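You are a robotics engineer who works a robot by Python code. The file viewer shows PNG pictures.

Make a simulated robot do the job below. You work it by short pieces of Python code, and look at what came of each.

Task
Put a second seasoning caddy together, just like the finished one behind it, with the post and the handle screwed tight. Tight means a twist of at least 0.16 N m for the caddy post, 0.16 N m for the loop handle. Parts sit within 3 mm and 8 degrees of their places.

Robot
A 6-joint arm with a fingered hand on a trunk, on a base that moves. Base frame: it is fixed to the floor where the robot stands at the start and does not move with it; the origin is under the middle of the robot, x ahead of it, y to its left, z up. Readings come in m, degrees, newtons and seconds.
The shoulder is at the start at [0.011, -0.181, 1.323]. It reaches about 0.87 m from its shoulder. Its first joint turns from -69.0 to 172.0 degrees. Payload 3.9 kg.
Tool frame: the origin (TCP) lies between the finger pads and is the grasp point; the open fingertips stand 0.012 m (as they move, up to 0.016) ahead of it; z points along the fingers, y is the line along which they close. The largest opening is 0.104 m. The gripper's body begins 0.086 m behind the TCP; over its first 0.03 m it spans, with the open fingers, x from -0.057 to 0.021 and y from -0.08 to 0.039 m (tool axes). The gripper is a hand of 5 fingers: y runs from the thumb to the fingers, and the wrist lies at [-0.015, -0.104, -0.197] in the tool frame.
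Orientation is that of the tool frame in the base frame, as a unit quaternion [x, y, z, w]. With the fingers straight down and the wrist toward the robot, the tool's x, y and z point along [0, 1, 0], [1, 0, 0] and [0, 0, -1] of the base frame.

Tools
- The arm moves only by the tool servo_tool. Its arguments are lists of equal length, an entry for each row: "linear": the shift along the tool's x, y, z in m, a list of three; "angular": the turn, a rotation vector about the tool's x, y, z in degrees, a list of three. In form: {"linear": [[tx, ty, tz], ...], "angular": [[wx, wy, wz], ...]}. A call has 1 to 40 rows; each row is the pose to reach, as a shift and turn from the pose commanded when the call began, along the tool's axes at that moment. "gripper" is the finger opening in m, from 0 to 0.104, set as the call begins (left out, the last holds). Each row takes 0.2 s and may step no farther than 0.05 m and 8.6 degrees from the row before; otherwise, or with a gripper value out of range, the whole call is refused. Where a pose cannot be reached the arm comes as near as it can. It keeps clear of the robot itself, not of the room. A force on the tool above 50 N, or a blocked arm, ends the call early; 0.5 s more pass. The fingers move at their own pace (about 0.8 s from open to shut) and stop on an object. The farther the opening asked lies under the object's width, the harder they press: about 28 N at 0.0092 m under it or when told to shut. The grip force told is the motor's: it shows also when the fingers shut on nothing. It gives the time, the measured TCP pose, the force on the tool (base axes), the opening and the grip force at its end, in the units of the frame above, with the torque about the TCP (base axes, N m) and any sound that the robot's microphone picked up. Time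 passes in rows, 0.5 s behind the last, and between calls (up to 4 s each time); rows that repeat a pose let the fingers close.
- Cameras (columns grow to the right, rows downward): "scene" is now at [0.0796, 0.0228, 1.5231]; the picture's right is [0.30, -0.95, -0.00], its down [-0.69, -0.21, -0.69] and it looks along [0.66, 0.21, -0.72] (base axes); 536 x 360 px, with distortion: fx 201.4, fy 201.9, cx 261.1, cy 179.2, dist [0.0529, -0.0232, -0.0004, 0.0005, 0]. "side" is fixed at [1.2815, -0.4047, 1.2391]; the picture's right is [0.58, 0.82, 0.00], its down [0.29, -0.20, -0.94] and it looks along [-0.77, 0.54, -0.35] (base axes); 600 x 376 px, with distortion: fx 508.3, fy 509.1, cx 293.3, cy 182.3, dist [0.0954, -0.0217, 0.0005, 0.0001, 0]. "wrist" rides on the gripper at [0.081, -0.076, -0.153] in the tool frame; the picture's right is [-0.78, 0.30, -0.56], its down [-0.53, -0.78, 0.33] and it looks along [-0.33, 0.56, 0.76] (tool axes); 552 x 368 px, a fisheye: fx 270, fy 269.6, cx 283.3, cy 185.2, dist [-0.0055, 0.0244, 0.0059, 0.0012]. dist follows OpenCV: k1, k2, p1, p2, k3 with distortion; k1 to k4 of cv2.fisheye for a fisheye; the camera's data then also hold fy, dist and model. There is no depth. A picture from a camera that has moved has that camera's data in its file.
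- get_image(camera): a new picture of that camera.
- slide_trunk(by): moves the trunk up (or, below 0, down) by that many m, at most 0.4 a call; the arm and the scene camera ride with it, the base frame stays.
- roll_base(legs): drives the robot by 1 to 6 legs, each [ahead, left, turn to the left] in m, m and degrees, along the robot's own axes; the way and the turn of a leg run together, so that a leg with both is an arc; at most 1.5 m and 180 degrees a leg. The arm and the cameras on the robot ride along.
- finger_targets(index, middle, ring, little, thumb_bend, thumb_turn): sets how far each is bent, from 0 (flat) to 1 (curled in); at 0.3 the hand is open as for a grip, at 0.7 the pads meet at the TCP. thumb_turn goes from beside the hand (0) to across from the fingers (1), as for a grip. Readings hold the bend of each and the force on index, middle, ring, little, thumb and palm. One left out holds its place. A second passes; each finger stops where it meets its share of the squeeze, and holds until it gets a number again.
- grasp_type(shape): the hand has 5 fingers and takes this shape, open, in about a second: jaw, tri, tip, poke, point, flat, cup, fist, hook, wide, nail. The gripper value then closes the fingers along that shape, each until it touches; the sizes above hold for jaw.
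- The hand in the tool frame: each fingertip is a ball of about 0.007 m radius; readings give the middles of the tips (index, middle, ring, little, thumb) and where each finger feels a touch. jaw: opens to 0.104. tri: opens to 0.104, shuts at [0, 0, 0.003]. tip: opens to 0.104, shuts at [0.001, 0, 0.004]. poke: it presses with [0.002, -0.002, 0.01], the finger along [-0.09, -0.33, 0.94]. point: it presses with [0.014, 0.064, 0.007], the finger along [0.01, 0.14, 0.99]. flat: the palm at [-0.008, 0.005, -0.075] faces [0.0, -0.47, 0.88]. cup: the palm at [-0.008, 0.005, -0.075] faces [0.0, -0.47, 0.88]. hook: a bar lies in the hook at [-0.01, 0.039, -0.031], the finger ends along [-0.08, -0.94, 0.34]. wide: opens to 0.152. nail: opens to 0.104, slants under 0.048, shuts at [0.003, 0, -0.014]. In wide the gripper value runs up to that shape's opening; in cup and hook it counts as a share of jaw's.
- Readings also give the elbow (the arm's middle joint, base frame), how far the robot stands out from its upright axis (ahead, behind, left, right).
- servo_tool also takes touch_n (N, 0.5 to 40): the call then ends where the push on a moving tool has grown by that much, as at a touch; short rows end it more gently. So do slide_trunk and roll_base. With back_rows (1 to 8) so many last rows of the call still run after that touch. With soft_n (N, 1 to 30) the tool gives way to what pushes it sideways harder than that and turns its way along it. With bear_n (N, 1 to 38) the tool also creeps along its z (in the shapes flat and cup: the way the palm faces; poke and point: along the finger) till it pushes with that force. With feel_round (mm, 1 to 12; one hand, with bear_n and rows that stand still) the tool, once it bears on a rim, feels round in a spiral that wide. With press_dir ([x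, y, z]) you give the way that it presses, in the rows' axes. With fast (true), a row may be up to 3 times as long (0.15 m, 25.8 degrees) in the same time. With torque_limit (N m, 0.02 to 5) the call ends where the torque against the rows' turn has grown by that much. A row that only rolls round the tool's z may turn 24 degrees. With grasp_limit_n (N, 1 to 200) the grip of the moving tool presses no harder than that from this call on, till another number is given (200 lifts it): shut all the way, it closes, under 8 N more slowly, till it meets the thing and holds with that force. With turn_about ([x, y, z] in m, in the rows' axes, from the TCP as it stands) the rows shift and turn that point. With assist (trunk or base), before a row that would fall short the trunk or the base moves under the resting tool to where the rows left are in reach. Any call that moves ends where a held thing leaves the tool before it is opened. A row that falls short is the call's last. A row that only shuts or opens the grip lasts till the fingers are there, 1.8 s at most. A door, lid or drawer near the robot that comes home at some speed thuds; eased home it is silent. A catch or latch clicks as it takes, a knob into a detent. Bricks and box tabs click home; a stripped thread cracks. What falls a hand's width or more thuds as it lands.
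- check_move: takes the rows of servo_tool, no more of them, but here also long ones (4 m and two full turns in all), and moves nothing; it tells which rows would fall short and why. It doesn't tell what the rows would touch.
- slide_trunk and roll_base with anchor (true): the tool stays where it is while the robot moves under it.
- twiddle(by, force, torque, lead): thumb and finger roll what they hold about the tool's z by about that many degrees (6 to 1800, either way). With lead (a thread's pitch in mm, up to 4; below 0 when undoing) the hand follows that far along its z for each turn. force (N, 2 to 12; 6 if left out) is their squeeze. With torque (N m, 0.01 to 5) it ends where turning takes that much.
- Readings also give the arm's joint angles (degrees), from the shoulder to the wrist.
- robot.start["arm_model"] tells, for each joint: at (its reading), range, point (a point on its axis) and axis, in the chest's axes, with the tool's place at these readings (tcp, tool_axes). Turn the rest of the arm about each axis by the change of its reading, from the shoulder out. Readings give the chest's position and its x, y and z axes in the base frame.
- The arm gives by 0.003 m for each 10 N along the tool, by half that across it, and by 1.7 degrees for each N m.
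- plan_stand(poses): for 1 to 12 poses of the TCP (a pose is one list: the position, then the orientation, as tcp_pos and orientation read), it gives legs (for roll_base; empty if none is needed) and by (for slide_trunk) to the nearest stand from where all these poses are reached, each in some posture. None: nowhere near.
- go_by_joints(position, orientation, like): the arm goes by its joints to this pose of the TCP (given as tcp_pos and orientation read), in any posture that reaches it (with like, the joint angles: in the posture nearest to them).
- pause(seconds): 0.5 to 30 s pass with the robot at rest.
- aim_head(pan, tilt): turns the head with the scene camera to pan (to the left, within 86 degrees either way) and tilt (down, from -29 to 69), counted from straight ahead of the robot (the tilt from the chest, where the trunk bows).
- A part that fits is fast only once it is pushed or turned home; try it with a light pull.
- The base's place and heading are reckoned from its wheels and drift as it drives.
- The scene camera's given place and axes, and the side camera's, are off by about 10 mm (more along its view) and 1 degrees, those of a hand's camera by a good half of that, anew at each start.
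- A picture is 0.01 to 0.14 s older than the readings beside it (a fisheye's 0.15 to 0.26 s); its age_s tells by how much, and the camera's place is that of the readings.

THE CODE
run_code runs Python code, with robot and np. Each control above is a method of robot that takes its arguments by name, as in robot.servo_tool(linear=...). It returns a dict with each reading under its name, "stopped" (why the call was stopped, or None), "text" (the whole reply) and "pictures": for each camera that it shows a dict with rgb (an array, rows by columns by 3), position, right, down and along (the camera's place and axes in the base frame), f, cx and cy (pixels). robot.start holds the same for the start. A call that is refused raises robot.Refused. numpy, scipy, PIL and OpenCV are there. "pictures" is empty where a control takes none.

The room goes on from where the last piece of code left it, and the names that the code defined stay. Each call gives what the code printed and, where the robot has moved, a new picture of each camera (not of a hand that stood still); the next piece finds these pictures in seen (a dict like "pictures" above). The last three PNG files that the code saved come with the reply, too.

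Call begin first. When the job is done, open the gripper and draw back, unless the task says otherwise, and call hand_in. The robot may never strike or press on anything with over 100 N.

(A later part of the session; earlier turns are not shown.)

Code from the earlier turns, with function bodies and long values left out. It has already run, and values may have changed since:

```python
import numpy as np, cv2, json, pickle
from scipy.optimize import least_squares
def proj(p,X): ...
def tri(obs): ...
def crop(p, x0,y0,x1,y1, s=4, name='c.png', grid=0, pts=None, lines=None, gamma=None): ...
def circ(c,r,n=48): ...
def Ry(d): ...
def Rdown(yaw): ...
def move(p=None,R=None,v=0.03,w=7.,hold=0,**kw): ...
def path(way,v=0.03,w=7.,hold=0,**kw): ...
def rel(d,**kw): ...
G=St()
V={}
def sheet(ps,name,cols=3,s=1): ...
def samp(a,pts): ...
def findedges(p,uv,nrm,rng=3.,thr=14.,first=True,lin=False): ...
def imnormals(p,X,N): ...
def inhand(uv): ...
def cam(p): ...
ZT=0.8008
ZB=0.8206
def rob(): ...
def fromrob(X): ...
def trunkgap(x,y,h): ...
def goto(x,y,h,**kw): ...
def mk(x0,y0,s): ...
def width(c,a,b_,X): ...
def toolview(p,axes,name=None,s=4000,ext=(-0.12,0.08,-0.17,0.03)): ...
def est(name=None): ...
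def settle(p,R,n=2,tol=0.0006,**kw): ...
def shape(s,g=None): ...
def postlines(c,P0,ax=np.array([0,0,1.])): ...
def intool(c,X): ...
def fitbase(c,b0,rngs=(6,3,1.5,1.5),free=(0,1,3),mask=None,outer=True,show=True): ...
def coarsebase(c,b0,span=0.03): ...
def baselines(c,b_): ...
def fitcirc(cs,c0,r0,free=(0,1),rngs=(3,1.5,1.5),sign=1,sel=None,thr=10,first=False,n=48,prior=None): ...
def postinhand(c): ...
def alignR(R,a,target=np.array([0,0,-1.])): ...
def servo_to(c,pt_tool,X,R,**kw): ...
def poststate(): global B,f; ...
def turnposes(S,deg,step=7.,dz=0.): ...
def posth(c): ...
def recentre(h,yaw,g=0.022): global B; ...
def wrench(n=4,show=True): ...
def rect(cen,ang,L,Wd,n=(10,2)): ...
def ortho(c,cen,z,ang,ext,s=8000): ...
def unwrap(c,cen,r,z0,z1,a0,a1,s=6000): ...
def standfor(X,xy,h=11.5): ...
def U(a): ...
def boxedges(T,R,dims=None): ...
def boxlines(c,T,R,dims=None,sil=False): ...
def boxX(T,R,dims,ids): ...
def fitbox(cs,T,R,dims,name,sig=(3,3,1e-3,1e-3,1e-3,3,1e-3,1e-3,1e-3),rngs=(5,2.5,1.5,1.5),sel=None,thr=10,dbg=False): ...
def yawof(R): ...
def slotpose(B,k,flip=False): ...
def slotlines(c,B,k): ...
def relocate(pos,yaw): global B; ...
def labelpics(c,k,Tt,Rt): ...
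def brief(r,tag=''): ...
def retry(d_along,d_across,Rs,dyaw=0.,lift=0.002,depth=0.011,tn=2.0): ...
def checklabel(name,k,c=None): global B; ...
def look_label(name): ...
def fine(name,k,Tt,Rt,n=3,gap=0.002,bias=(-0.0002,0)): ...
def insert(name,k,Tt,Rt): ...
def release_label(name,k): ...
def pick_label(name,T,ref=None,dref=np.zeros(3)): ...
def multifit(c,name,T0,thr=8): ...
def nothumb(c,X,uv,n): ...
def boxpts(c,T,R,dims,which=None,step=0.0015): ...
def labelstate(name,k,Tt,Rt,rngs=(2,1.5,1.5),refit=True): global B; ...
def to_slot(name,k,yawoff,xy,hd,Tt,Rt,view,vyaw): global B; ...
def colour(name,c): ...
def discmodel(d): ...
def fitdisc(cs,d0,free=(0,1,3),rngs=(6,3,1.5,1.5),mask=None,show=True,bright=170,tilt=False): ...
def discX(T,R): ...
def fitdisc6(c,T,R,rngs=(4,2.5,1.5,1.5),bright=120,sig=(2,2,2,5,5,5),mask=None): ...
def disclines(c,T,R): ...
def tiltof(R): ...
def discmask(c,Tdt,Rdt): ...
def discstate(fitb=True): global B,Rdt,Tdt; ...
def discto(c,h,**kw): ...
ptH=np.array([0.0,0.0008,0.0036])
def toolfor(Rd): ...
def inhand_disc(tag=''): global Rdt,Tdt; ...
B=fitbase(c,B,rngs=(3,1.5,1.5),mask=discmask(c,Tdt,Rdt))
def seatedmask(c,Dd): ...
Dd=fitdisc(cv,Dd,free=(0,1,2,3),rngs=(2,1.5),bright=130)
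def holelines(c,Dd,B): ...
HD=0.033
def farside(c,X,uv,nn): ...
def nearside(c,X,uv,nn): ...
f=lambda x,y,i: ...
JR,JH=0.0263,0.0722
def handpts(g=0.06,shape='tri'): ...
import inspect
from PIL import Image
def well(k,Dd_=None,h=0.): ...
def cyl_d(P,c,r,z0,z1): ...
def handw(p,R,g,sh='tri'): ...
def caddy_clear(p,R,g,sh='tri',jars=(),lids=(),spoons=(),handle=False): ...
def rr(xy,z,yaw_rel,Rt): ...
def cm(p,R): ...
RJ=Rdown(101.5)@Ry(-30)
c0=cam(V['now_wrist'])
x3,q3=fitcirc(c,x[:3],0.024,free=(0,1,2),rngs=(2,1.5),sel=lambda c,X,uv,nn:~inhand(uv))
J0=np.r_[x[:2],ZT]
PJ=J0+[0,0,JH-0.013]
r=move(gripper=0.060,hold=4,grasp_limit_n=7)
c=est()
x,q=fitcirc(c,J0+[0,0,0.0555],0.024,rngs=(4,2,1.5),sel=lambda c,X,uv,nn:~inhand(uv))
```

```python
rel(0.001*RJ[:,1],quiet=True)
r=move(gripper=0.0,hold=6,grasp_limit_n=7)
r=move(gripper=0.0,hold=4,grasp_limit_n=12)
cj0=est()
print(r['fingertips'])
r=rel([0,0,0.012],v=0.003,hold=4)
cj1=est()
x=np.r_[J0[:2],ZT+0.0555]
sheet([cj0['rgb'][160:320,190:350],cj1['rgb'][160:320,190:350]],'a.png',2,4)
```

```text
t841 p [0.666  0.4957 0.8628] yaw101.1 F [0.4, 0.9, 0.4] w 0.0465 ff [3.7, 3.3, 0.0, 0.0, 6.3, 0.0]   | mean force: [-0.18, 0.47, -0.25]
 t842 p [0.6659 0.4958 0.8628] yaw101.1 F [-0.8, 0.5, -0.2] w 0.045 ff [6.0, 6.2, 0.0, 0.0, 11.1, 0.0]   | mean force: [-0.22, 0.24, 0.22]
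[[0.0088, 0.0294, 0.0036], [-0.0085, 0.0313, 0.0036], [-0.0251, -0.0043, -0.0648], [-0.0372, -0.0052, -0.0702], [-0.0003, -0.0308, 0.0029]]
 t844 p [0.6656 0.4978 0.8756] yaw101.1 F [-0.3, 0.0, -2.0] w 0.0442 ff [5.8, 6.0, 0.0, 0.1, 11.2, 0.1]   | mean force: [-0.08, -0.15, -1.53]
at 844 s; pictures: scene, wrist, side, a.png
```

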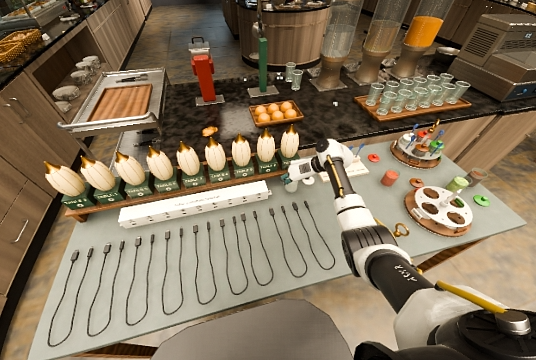

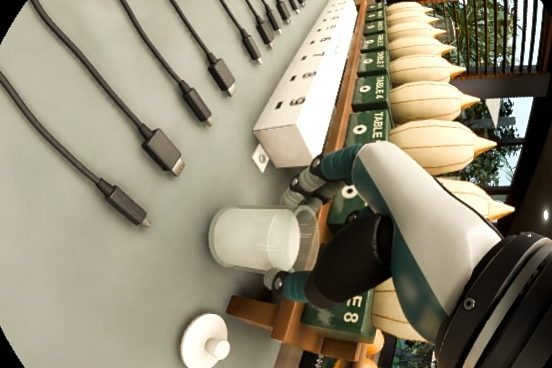

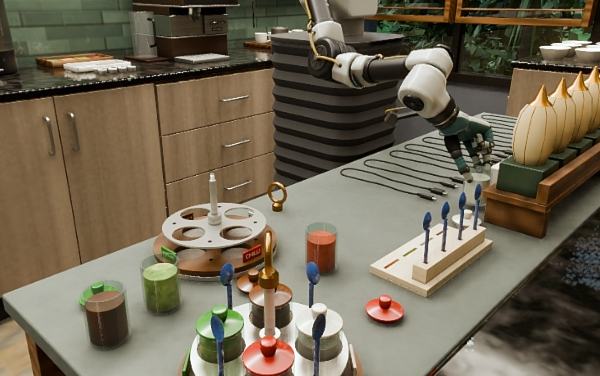

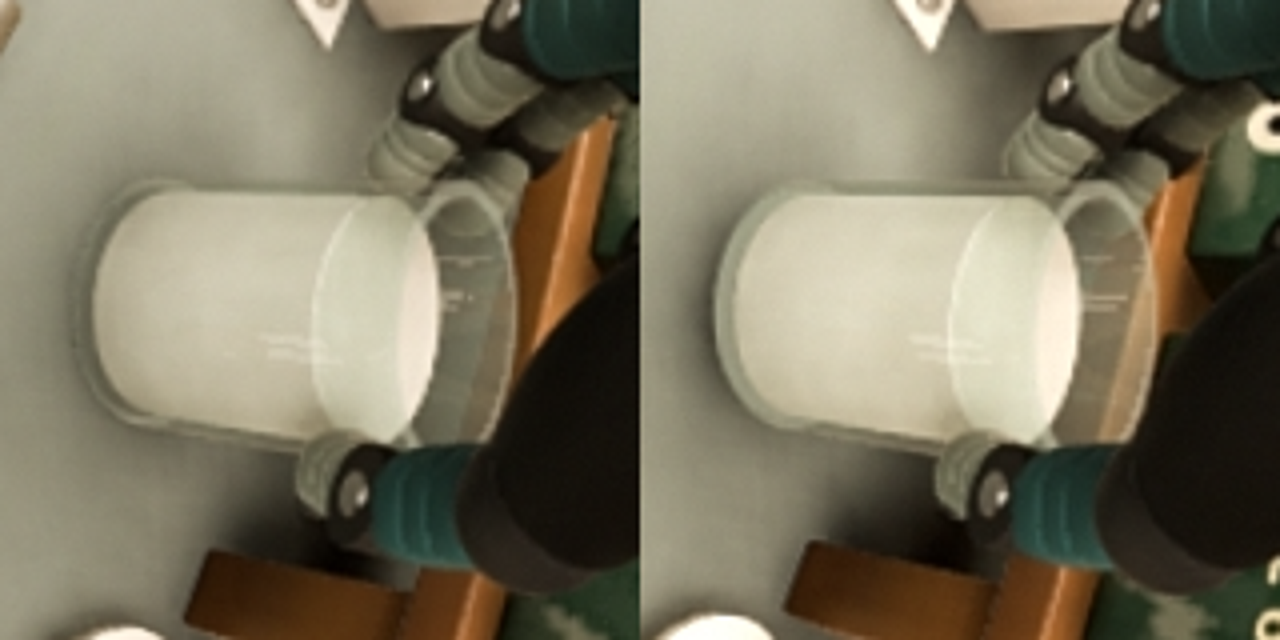

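```python
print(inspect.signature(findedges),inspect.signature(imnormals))
def basis(a):
    a=a/np.linalg.norm(a); u=np.cross(a,[0.3,0.9,0.1]); u/=np.linalg.norm(u); return a,u,np.cross(a,u)
def cylsil(c,b,a,r,h0,h1,n=40,ns=14):
    """silhouette points + outward normals of a cylinder (axis point b, dir a)"""
    a,u,v=basis(a); cp=np.array(c['position'])-b; hc=cp@a; cu,cv=cp@u,cp@v; D=np.hypot(cu,cv); ph=np.arctan2(cv,cu); al=np.arccos(min(1,r/D))
    X=[];N=[]
    for t in ph+np.linspace(-al,al,n//2): d=np.cos(t)*u+np.sin(t)*v; X.append(b+a*h0+r*d); N.append(d-a*0.7)
    for t in ph+np.pi+np.linspace(-(np.pi-al),np.pi-al,n//2): d=np.cos(t)*u+np.sin(t)*v; X.append(b+a*h1+r*d); N.append(d+a*0.7)
    for s in (-1,1):
        t=ph+s*al; d=np.cos(t)*u+np.sin(t)*v
        for h in np.linspace(h0,h1,ns+2)[1:-1]: X.append(b+a*h+r*d); N.append(d)
    return np.array(X),np.array(N)
def silnormals(c,X,n=40,ns=14):
    uv=proj(c,X); nn=np.zeros_like(uv); m=uv.mean(0)
    for a_,b_ in [(0,n//2),(n//2,n),(n,n+ns),(n+ns,n+2*ns)]:
        t=np.gradient(uv[a_:b_],axis=0); q=np.c_[t[:,1],-t[:,0]]; q/=np.linalg.norm(q,axis=1)[:,None]
        q*=np.sign(((uv[a_:b_]-m)*q).sum(1))[:,None]; nn[a_:b_]=q
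    return uv,nn
def coledges(c,uv,nn,rng,thr=8):
    """strongest colour step along nn"""
    im=c['rgb'].astype(float); s=np.arange(-rng-1,rng+1.01,0.25); off=np.zeros(len(uv)); ok=np.zeros(len(uv),bool)
    for i in range(len(uv)):
        pr=samp(im,uv[i]+s[:,None]*nn[i]); g=np.linalg.norm(pr[4:]-pr[:-4],axis=1); ss=s[2:-2]
        j=int(np.argmax(g*np.exp(-0.5*(ss/(rng*1.2))**2)))
        if g[j]>thr and 0<j<len(g)-1:
            w=np.clip(g[max(0,j-3):j+4]-0.7*g[j],0,None); off[i]=(w*ss[max(0,j-3):j+4]).sum()/w.sum(); ok[i]=True
    return off,ok
FR,F0,F1=0.024,0.005,0.0555
def fitjar(c,b0,a0=(0,0,1),free=(0,1,2,3,4),rngs=(4,2,1.5),sel=None,show=True,prior=0.):
    b0=np.array(b0,float); a0,u,v=basis(np.array(a0,float)); y=np.zeros(5); free=list(free)
    def pose(y):
        a=a0+np.radians(y[3])*u+np.radians(y[4])*v; a/=np.linalg.norm(a)
        return b0+a0*0.055+y[:3]/1000-a*0.055,a
    for rng in rngs:
        X,_=cylsil(c,*pose(y),FR,F0,F1); uv,nn=silnormals(c,X); off,ok=coledges(c,uv,nn,rng); e=uv+nn*off[:,None]
        if sel is not None: ok&=sel(uv,X)
        def f(d):
            z=y.copy(); z[free]+=d; X,_=cylsil(c,*pose(z),FR,F0,F1); return np.r_[((proj(c,X)-e)*nn).sum(1)[ok],prior*z]
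        s=least_squares(f,np.zeros(len(free)),loss='cauchy',f_scale=max(0.3,rng/5)); y[free]+=s.x
    b,a=pose(y)
    if show: print('jar bottom',b,'tilt deg',np.degrees(a[:2]).round(2),'n',ok.sum(),'med %.2f'%np.median(np.abs(s.fun[:-5])),'inl',(np.abs(s.fun[:-5])<0.5).sum())
    return b,a
def circ3(b,a,r,n=60):
    a,u,v=basis(a); t=np.linspace(0,2*np.pi,n); return b+r*(np.cos(t)[:,None]*u+np.sin(t)[:,None]*v)
def jarlines(c,b,a): return [proj(c,circ3(b+a*h,a,r)) for h,r in [(0,JR),(F0,FR),(F1,FR),(JH,JR)]]
b,a=fitjar(cj0,J0); bT0=intool(cj0,b); print(bT0,cj0['tR'].T@a)
b,a=fitjar(cj1,J0+[0,0,0.012]); print(intool(cj1,b),cj1['tR'].T@a)
r=path([(G.p+[-0.03,-0.006,0.02],G.R),(G.p+[-0.11,-0.025,0.09],G.R)],v=0.012,hold=4)
c=est(); b,a=fitjar(c,c['tp']+c['tR']@bT0); print(intool(c,b),c['tR'].T@a)
crop(c,180,150,380,330,5,'a.png',lines=jarlines(c,b,a))
```

```text
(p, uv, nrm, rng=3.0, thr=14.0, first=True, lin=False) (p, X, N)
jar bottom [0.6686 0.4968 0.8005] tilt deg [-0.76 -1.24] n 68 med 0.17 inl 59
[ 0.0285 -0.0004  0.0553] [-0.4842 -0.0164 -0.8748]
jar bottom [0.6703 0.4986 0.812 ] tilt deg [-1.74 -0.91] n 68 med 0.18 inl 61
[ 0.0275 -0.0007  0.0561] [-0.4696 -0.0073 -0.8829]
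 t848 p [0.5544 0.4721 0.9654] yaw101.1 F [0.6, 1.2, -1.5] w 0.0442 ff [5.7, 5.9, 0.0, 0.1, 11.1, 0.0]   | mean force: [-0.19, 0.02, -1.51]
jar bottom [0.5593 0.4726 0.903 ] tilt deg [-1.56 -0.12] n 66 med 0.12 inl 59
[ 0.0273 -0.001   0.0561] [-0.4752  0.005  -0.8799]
at 848 s; pictures: scene, wrist, side, a.png
```

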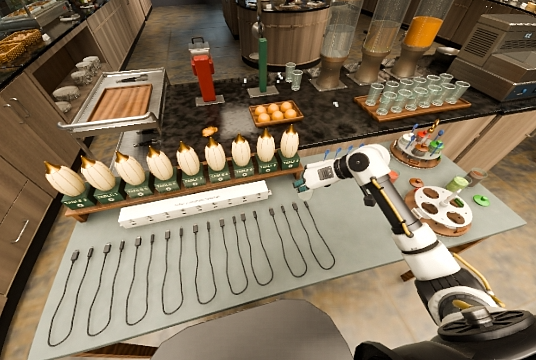

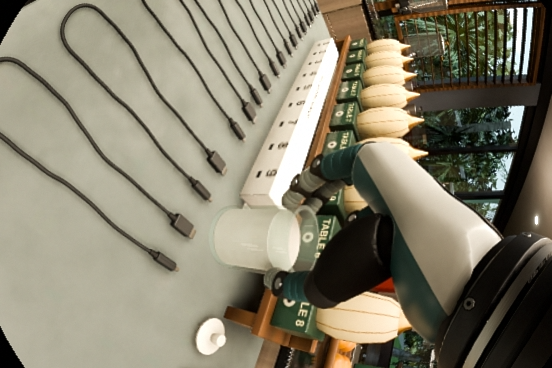

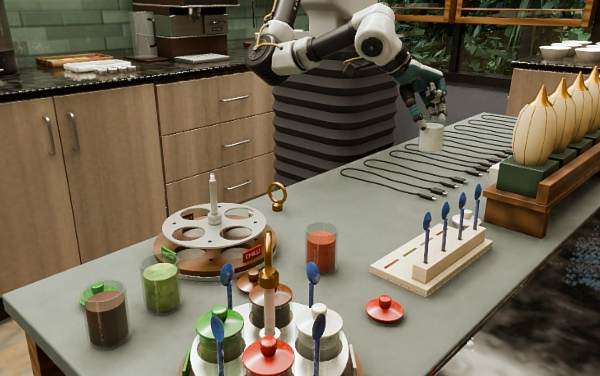

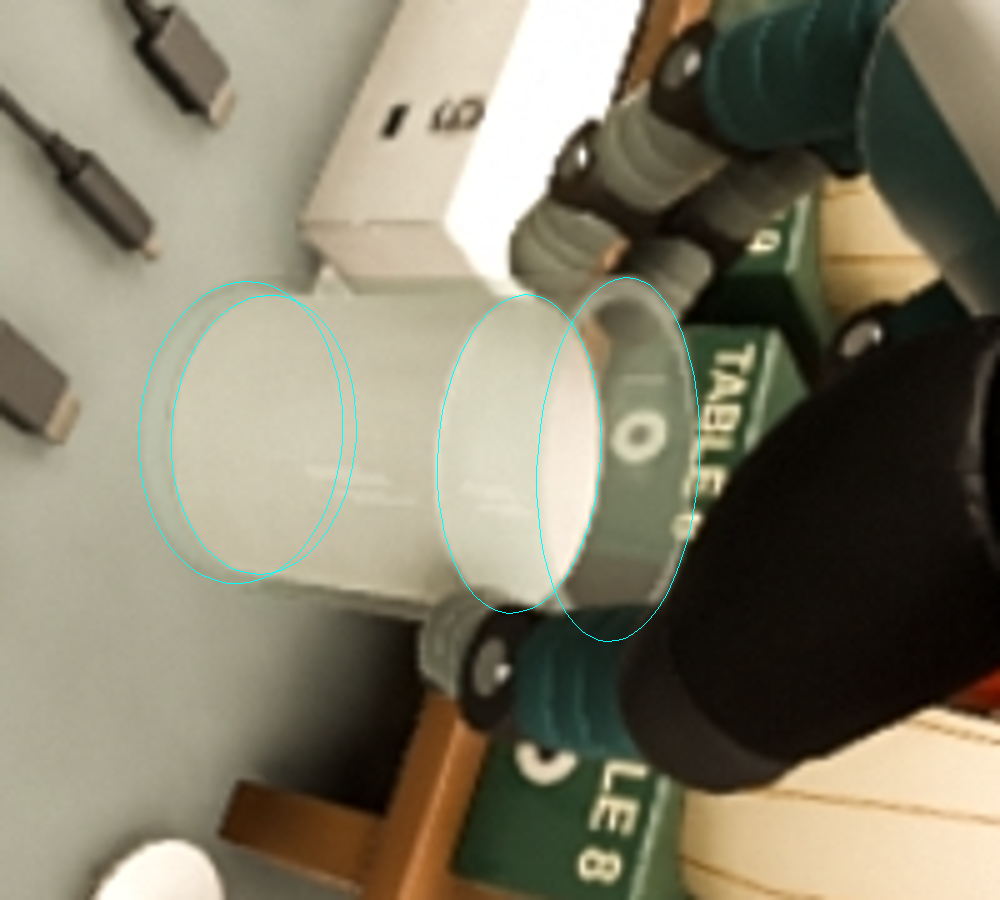

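```python
RP=Rdown(41)@Ry(-30)
r=path([(G.p+[0,0,0.06],G.R),(fromrob([0.53,-0.33,1.05]),RP)],v=0.015,w=4,hold=2)
assert r['stopped'] is None and r['gripper_width']>0.04
st=standfor(well(1),(0.56,-0.36)); print(st,trunkgap(*st))
r=goto(*st); print(r['stopped'],r['gripper_width'],rob())
```

```text
t852 p [0.6196 0.4452 1.0505] yaw41.1 F [0.6, -0.1, -1.1] w 0.0441 ff [5.7, 6.1, 0.0, 0.1, 11.0, 0.1]   | mean force: [0.01, -0.67, -1.53]
(np.float64(-0.10552262273524671), np.float64(0.2480317004049457), 11.5) 0.28838046076725093
roll t856 p [0.4822 0.0299 1.0518] yaw41.1 F [-0.5, -0.4, -2.1] w 0.0441 ff [5.5, 6.2, 0.0, 0.0, 11.2, 0.0]  
  base [-0.1021, 0.2501, 11.3] q [21.6, 14.3, 0.0, 113.3, 9.9, -88.1, -35.8]
None 0.0441 (array([-0.1021,  0.2501,  0.    ]), 11.3)
at 856 s; pictures: scene, wrist, side
```

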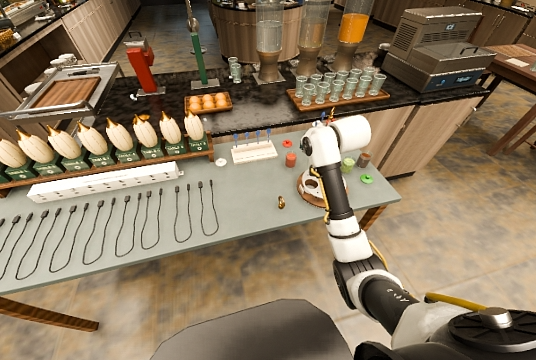

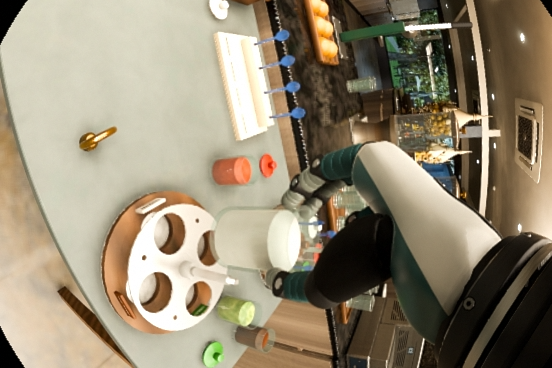

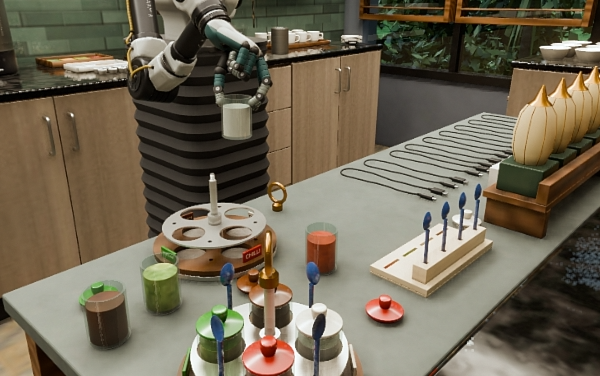

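```python
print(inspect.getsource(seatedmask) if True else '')
def hull_mask(uv,pts,pad=3):
    import cv2
    H=cv2.convexHull(np.array(pts,np.float32).reshape(-1,1,2))
    return np.array([cv2.pointPolygonTest(H,(float(u),float(v)),True)>-pad if np.isfinite(u+v) else True for u,v in uv])
def jarhull(c,b,a): return np.r_[proj(c,circ3(b,a,JR)),proj(c,circ3(b+a*JH,a,JR))]
JARS={}   # k -> top height of what stands in the well
def occl(c,held=None):
    def m(c_,X,N,uv):
        ok=np.ones(len(uv),bool)
        ok&=~hull_mask(uv,np.r_[proj(c,circ([Dd[0],Dd[1],ZB+HD],0.012)),proj(c,circ([Dd[0],Dd[1],ZB+0.05],0.012))],1.5)
        ok&=~hull_mask(uv,np.r_[proj(c,circ([Dd[0],Dd[1],ZB+HD],0.006)),proj(c,circ([Dd[0],Dd[1],ZB+0.127],0.006))],1.5)
        for k,h in JARS.items(): ok&=~hull_mask(uv,np.r_[proj(c,circ(well(k,h=HD),0.0275)),proj(c,circ(well(k,h=h),0.0275))],2)
        if held is not None: ok&=~hull_mask(uv,held,2)
        return ok
    return m
def disclines(c,d): return [proj(c,circ(d[:3],d[6]))]+[proj(c,circ(np.r_[d[:2]+d[4]*U(d[3]+90*k)[:2],d[2]],d[5])) for k in range(4)]
bT=np.array([0.0275,-0.0008,0.056]); aT=np.array([-0.48,0,-0.877])
r=move(hold=3,quiet=True)
c=est(); b,a=fitjar(c,c['tp']+c['tR']@bT,c['tR']@aT)
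sm=seatedmask(c,Dd)
D1=fitdisc(c,Dd,free=(0,1),rngs=(10,6,3,1.5),mask=occl(c,jarhull(c,b,a)),bright=130)
crop(c,80,170,320,350,4,'a.png',lines=jarlines(c,b,a)+disclines(c,D1))
```

```text
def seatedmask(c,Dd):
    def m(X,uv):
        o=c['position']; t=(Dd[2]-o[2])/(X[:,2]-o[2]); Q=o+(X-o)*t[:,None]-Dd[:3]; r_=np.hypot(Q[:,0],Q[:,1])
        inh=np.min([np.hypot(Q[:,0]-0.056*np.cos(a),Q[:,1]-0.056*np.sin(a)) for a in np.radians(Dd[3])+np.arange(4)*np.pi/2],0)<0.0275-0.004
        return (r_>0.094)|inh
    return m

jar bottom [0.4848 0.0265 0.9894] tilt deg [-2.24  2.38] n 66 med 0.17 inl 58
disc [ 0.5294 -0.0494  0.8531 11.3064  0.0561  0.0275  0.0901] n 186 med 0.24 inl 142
at 857 s; pictures: scene, wrist, side, a.png
```

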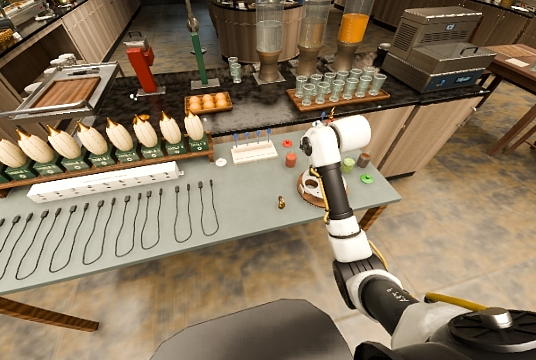

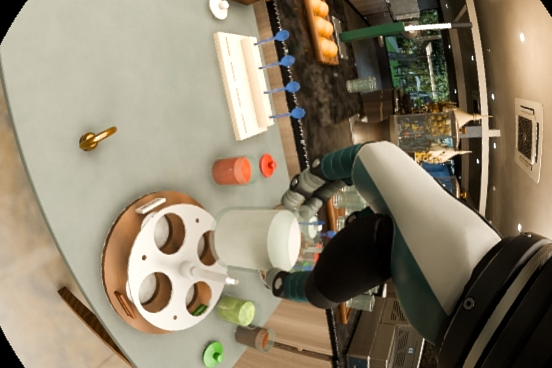

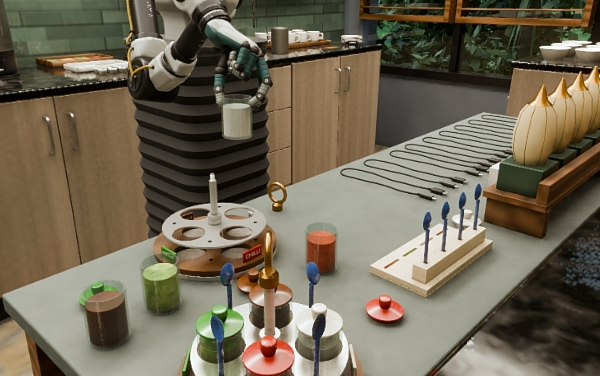

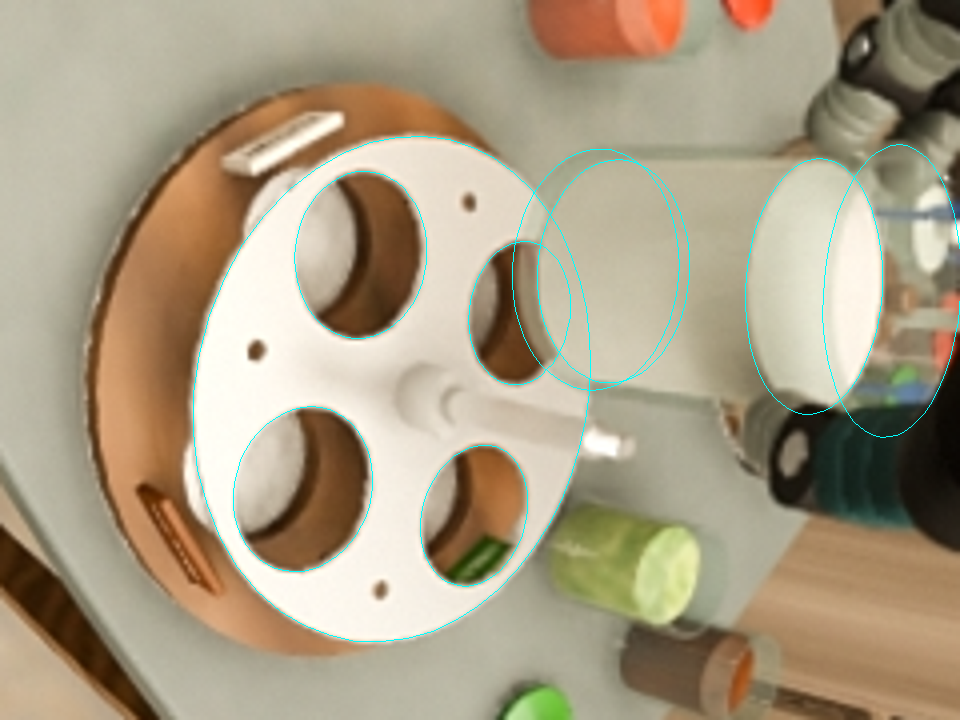

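```python
Dd=D1.copy(); B[:2]=Dd[:2]
print(intool(c,b),c['tR'].T@a)
from scipy.spatial.transform import Rotation as Ro
def upR(a,R):
    ax=np.cross(a,[0,0,1.]); s=np.linalg.norm(ax)
    return R if s<1e-9 else Ro.from_rotvec(ax/s*np.arcsin(s)).as_matrix()@R
def jarlook(k,show=True,rngs=(3,1.5,1.5),free=(0,1)):
    global Dd,bT,aT
    c=est(); b,a=fitjar(c,c['tp']+c['tR']@bT,c['tR']@aT,rngs=(3,1.5,1.5)); bT=intool(c,b); aT=c['tR'].T@a
    Dd=fitdisc(c,Dd,free=free,rngs=rngs,mask=occl(c,jarhull(c,b,a)),bright=120); B[:2]=Dd[:2]
    print('bT',bT,'aT',aT,'bottom-well mm',((b-well(k))*1000).round(1))
    if show:
        uv=proj(c,b); x0=int(uv[0]-110); y0=int(min(368-190,uv[1]-70))
        crop(c,x0,y0,x0+230,y0+190,4,'a.png',lines=jarlines(c,b,a)+disclines(c,Dd))
    return c,b,a
bT=intool(c,b); aT=c['tR'].T@a
R1=upR(a,c['tR'])
r=servo_to(c,bT,well(1,h=0.155),R1,v=0.01,hold=1)
r=rel([0,0,-0.10],v=0.008,touch_n=3,hold=4)
c,b,a=jarlook(1,rngs=(5,3,1.5,1.5))
```

```text
[ 0.0262 -0.0012  0.0566] [-0.4542 -0.0058 -0.8909]
 t864 p [0.5187 0.0088 0.9373] yaw41.2 F [-0.7, -0.1, -1.6] w 0.0438 ff [5.5, 6.5, 0.0, 0.0, 11.2, 0.0]   | mean force: [-0.31, 0.02, -1.65]
jar bottom [0.5191 0.0063 0.8746] tilt deg [-0.53 -0.27] n 64 med 0.19 inl 58
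disc [ 0.5309 -0.0491  0.8531 11.3064  0.0561  0.0275  0.0901] n 145 med 0.19 inl 123
bT [ 0.0264 -0.0011  0.0563] aT [-0.4533 -0.0125 -0.8913] bottom-well mm [-0.9  0.5 54. ]
at 864 s; pictures: scene, wrist, side, a.png
```

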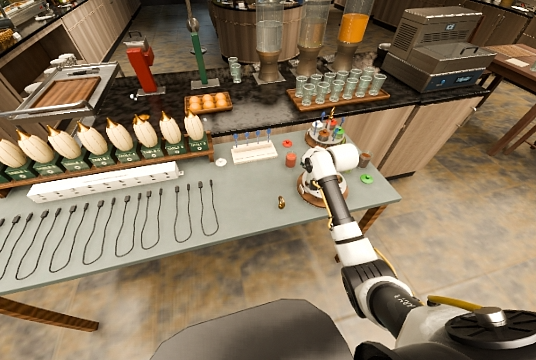

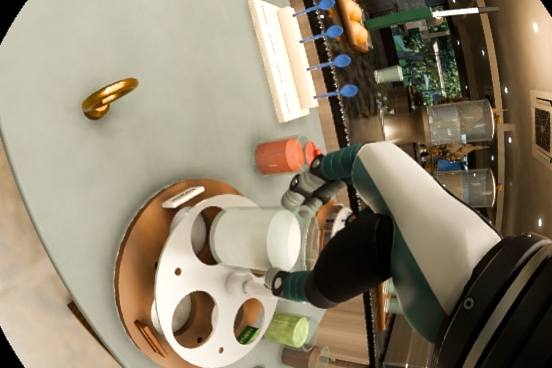

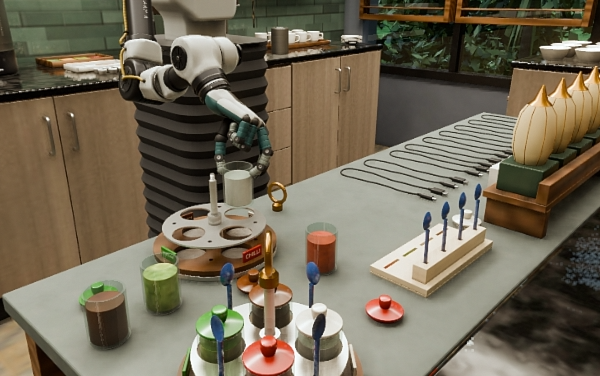

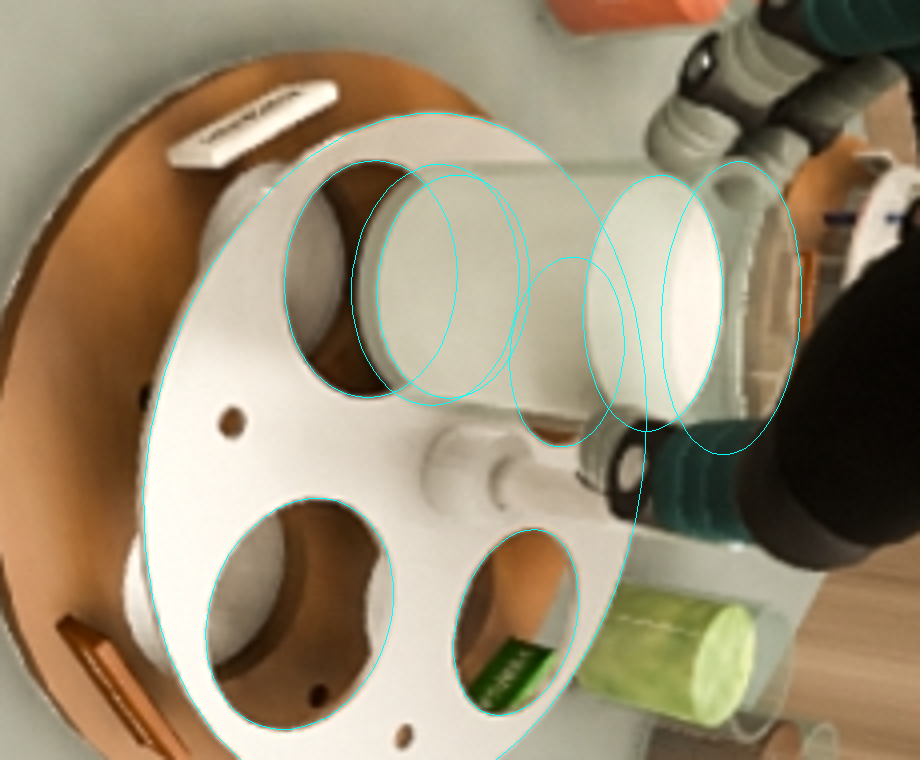

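```python
r=servo_to(c,bT,well(1,h=0.038),upR(a,c['tR']),v=0.004,touch_n=2.5,hold=4); print(r['stopped'])
c,b,a=jarlook(1)
d=well(1)-b; d[2]=0
if np.linalg.norm(d)>0.0004: rel(d,hold=2,quiet=True)
r=rel([0,0,-0.012],v=0.001,touch_n=2,hold=3)
c,b,a=jarlook(1)
```

```text
None
jar bottom [0.5193 0.0048 0.8596] tilt deg [1.22 0.36] n 63 med 0.15 inl 56
disc [ 0.5308 -0.0497  0.8531 11.3064  0.0561  0.0275  0.0901] n 135 med 0.32 inl 104
bT [ 0.0264 -0.0013  0.0565] aT [-0.4609  0.0015 -0.8875] bottom-well mm [-0.5 -0.4 39. ]
!! err 0.0054 0.3
 t869 p [0.5211 0.0091 0.9148] yaw41.1 F [-1.6, 0.7, 0.4] w 0.0444 ff [6.3, 6.2, 0.0, 0.0, 12.0, 0.0] STOP:stopped in row 9: the force on the tool changed by as much a 
jar bottom [0.5154 0.0079 0.8581] tilt deg [-3.17  2.36] n 65 med 0.33 inl 38
disc [ 0.5309 -0.0494  0.8531 11.3064  0.0561  0.0275  0.0901] n 115 med 0.44 inl 67
bT [ 0.0289 -0.0036  0.0496] aT [-0.3902 -0.033  -0.9201] bottom-well mm [-4.6  2.4 37.5]
at 869 s; pictures: scene, wrist, side, a.png
```

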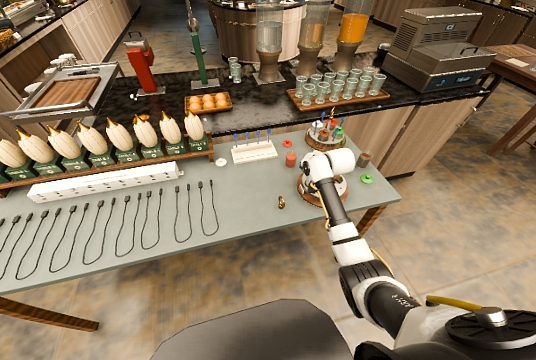

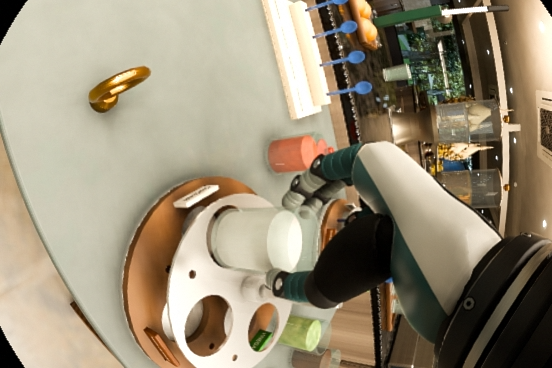

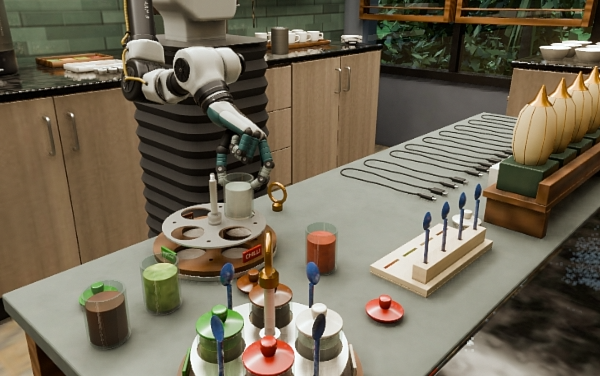

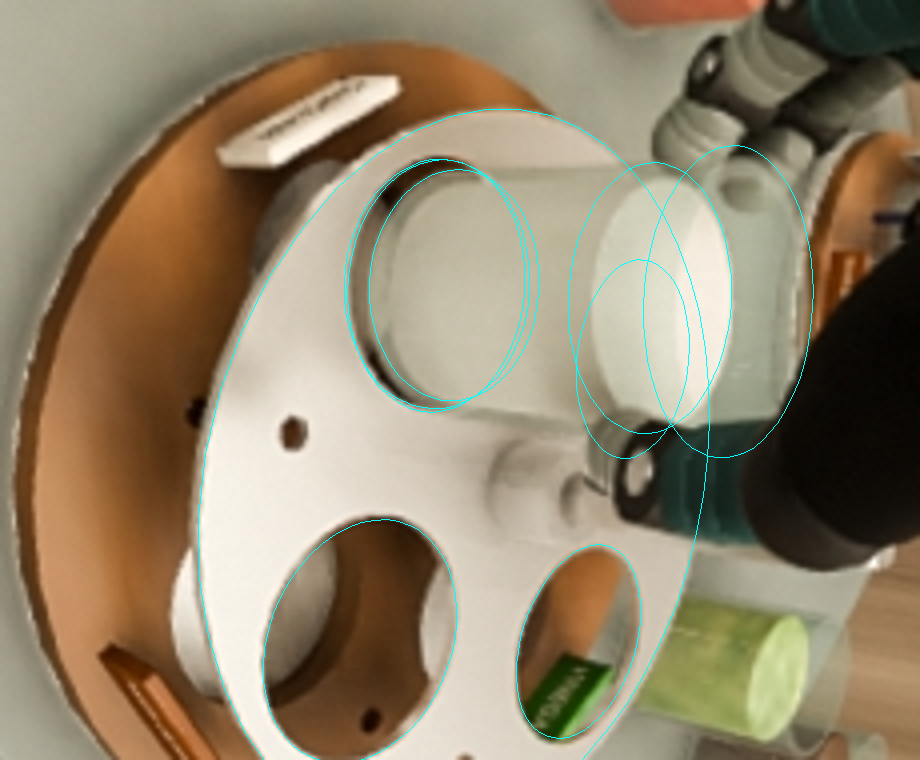

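```python
V['wj_touch']=c
r=rel([0,0,0.004],v=0.002,hold=4)
c=est(); V['wj_up']=c
bT=np.array([0.0264,-0.0013,0.0565]); aT=np.array([-0.4609,0.0015,-0.8875])
b,a=fitjar(c,c['tp']+c['tR']@bT,c['tR']@aT,rngs=(4,2,1.5)); print(intool(c,b),c['tR'].T@a)
crop(V['wj_touch'],190,190,330,290,7,'b.png')
crop(c,190,190,330,290,7,'c.png')
crop(c,190,190,330,290,7,'a.png',lines=jarlines(c,b,a)+disclines(c,Dd))
```

```text
t870 p [0.5194 0.0082 0.9193] yaw41.1 F [0.1, -0.1, -1.6] w 0.0444 ff [6.4, 6.4, 0.1, 0.0, 11.8, 0.1]   | mean force: [-0.18, 0.36, -1.87]
jar bottom [0.5192 0.0052 0.8576] tilt deg [0.62 0.34] n 65 med 0.16 inl 55
[ 0.026  -0.0015  0.0558] [-0.4539 -0.0065 -0.891 ]
at 870 s; pictures: scene, wrist, side, b.png, c.png, a.png
```

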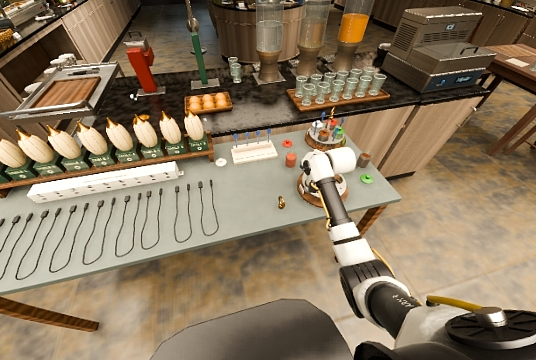

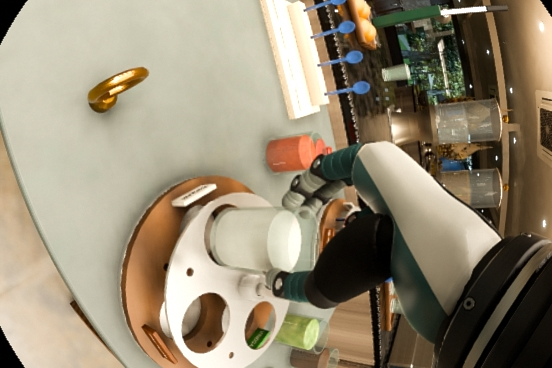

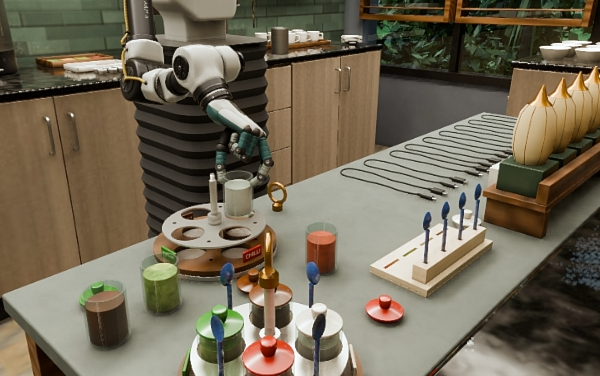

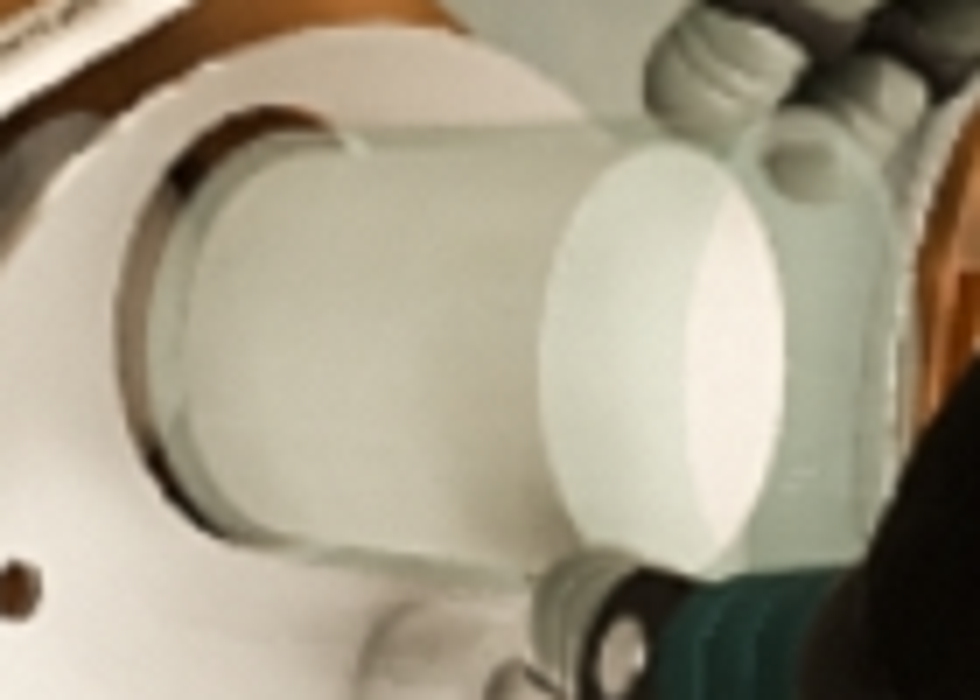

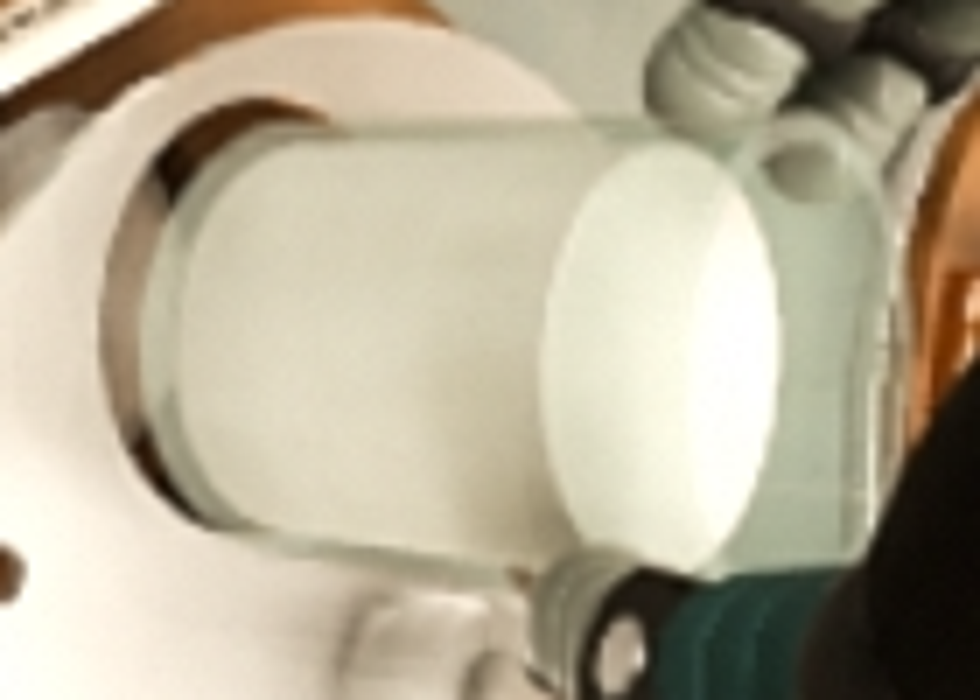

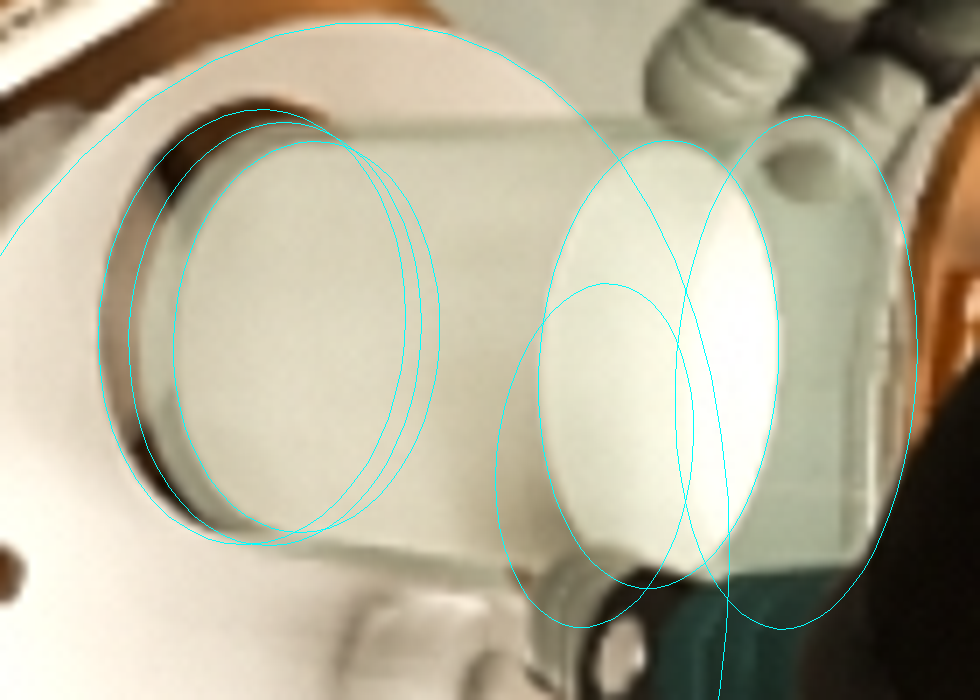

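```python
ct=V['wj_touch']
bt,at=fitjar(ct,ct['tp']+ct['tR']@bT,ct['tR']@aT,rngs=(4,2,1.5))
for cc,bb,aa in ((ct,bt,at),(c,b,a)):
    for fr in ((0,1),(0,1,3),(0,1,2,3)):
        d=fitdisc(cc,Dd,free=fr,rngs=(3,1.5,1.5),mask=occl(cc,jarhull(cc,bb,aa)),bright=120); print('   ',((bb-well(1,d))*1000).round(1))
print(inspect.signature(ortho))
def topview(c,ctr,z,half=0.04,res=0.0001):
    n=int(2*half/res); g=(np.arange(n)+0.5)*res-half
    XX,YY=np.meshgrid(-g,-g,indexing='ij'); P=np.c_[ctr[0]+XX.ravel(),ctr[1]+YY.ravel(),np.full(n*n,z)]
    uv=proj(c,P).astype(np.float32).reshape(n,n,2)
    import cv2
    return cv2.remap(c['rgb'],uv[...,0],uv[...,1],cv2.INTER_CUBIC),(lambda X:np.c_[(half-(np.atleast_2d(X)[:,1]-ctr[1]))/res,(half-(np.atleast_2d(X)[:,0]-ctr[0]))/res])
from PIL import ImageDraw
im,tp_=topview(ct,well(1,d),Dd[2]); I=Image.fromarray(im); D_=ImageDraw.Draw(I)
for t in np.arange(-0.04,0.041,0.01):
    w=well(1,d); D_.line([tuple(tp_(w+[t,-0.04,0])[0]),tuple(tp_(w+[t,0.04,0])[0])],fill=(0,200,255)); D_.line([tuple(tp_(w+[-0.04,t,0])[0]),tuple(tp_(w+[0.04,t,0])[0])],fill=(0,200,255))
I.save('a.png')
```

```text
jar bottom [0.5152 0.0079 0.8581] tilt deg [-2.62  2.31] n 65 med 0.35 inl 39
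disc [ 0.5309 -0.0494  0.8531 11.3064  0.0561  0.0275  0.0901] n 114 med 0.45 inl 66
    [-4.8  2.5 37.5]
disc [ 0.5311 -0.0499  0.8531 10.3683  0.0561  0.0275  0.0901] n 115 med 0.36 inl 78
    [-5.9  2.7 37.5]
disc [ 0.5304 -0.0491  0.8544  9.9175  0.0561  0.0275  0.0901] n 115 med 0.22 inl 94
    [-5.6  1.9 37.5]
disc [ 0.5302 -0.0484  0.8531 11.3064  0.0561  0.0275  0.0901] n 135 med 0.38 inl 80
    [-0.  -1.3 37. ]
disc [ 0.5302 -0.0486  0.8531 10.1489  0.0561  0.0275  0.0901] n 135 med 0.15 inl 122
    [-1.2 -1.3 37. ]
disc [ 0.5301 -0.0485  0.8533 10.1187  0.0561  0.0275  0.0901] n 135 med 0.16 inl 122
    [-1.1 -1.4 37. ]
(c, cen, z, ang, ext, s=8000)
at 870 s; pictures: a.png
```

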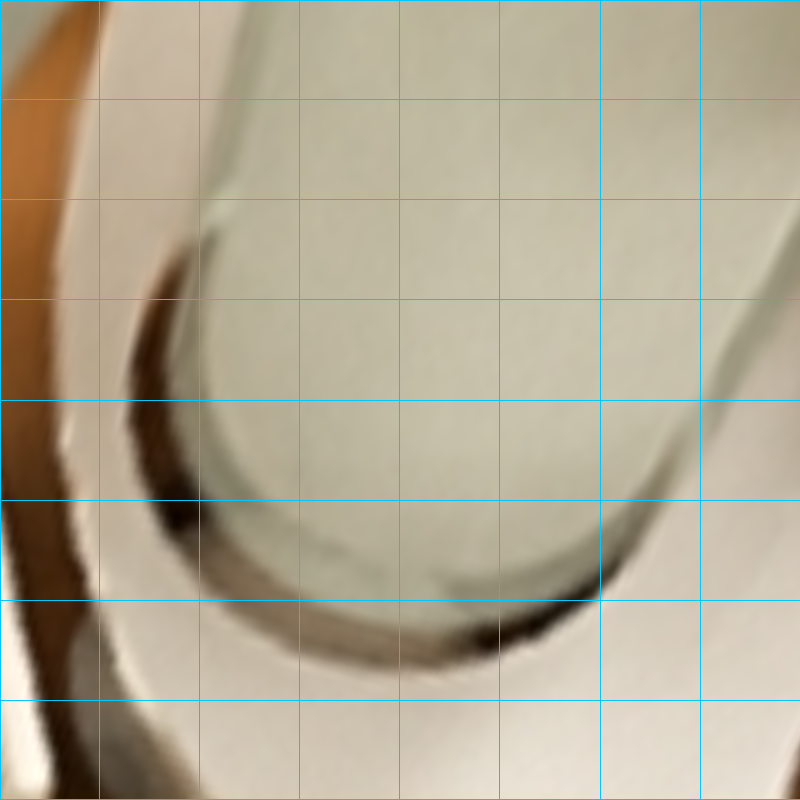

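```python
Dd[:]=d; Dd[2]=0.8531
rel([0.0000,0.0019,0],hold=3,quiet=True)
r=rel([0,0,-0.011],v=0.001,touch_n=2,hold=3)
c,b,a=jarlook(1,free=(0,1,3))
crop(c,190,190,330,290,7,'c.png')
```

```text
t874 p [0.5187 0.0101 0.9071] yaw41.1 F [-0.1, 1.0, -2.3] w 0.0438 ff [5.9, 6.1, 0.0, 0.0, 11.0, 0.0]   | mean force: [-0.1, 0.22, -2.1]
jar bottom [0.5187 0.0065 0.8462] tilt deg [-1.07  0.58] n 62 med 0.25 inl 45
disc [ 0.5291 -0.0488  0.8531  9.6441  0.0561  0.0275  0.0901] n 116 med 0.18 inl 101
bT [ 0.026  -0.0013  0.0558] aT [-0.4339 -0.0257 -0.9006] bottom-well mm [-1.1  0.1 25.6]
at 874 s; pictures: scene, wrist, side, a.png, c.png
```

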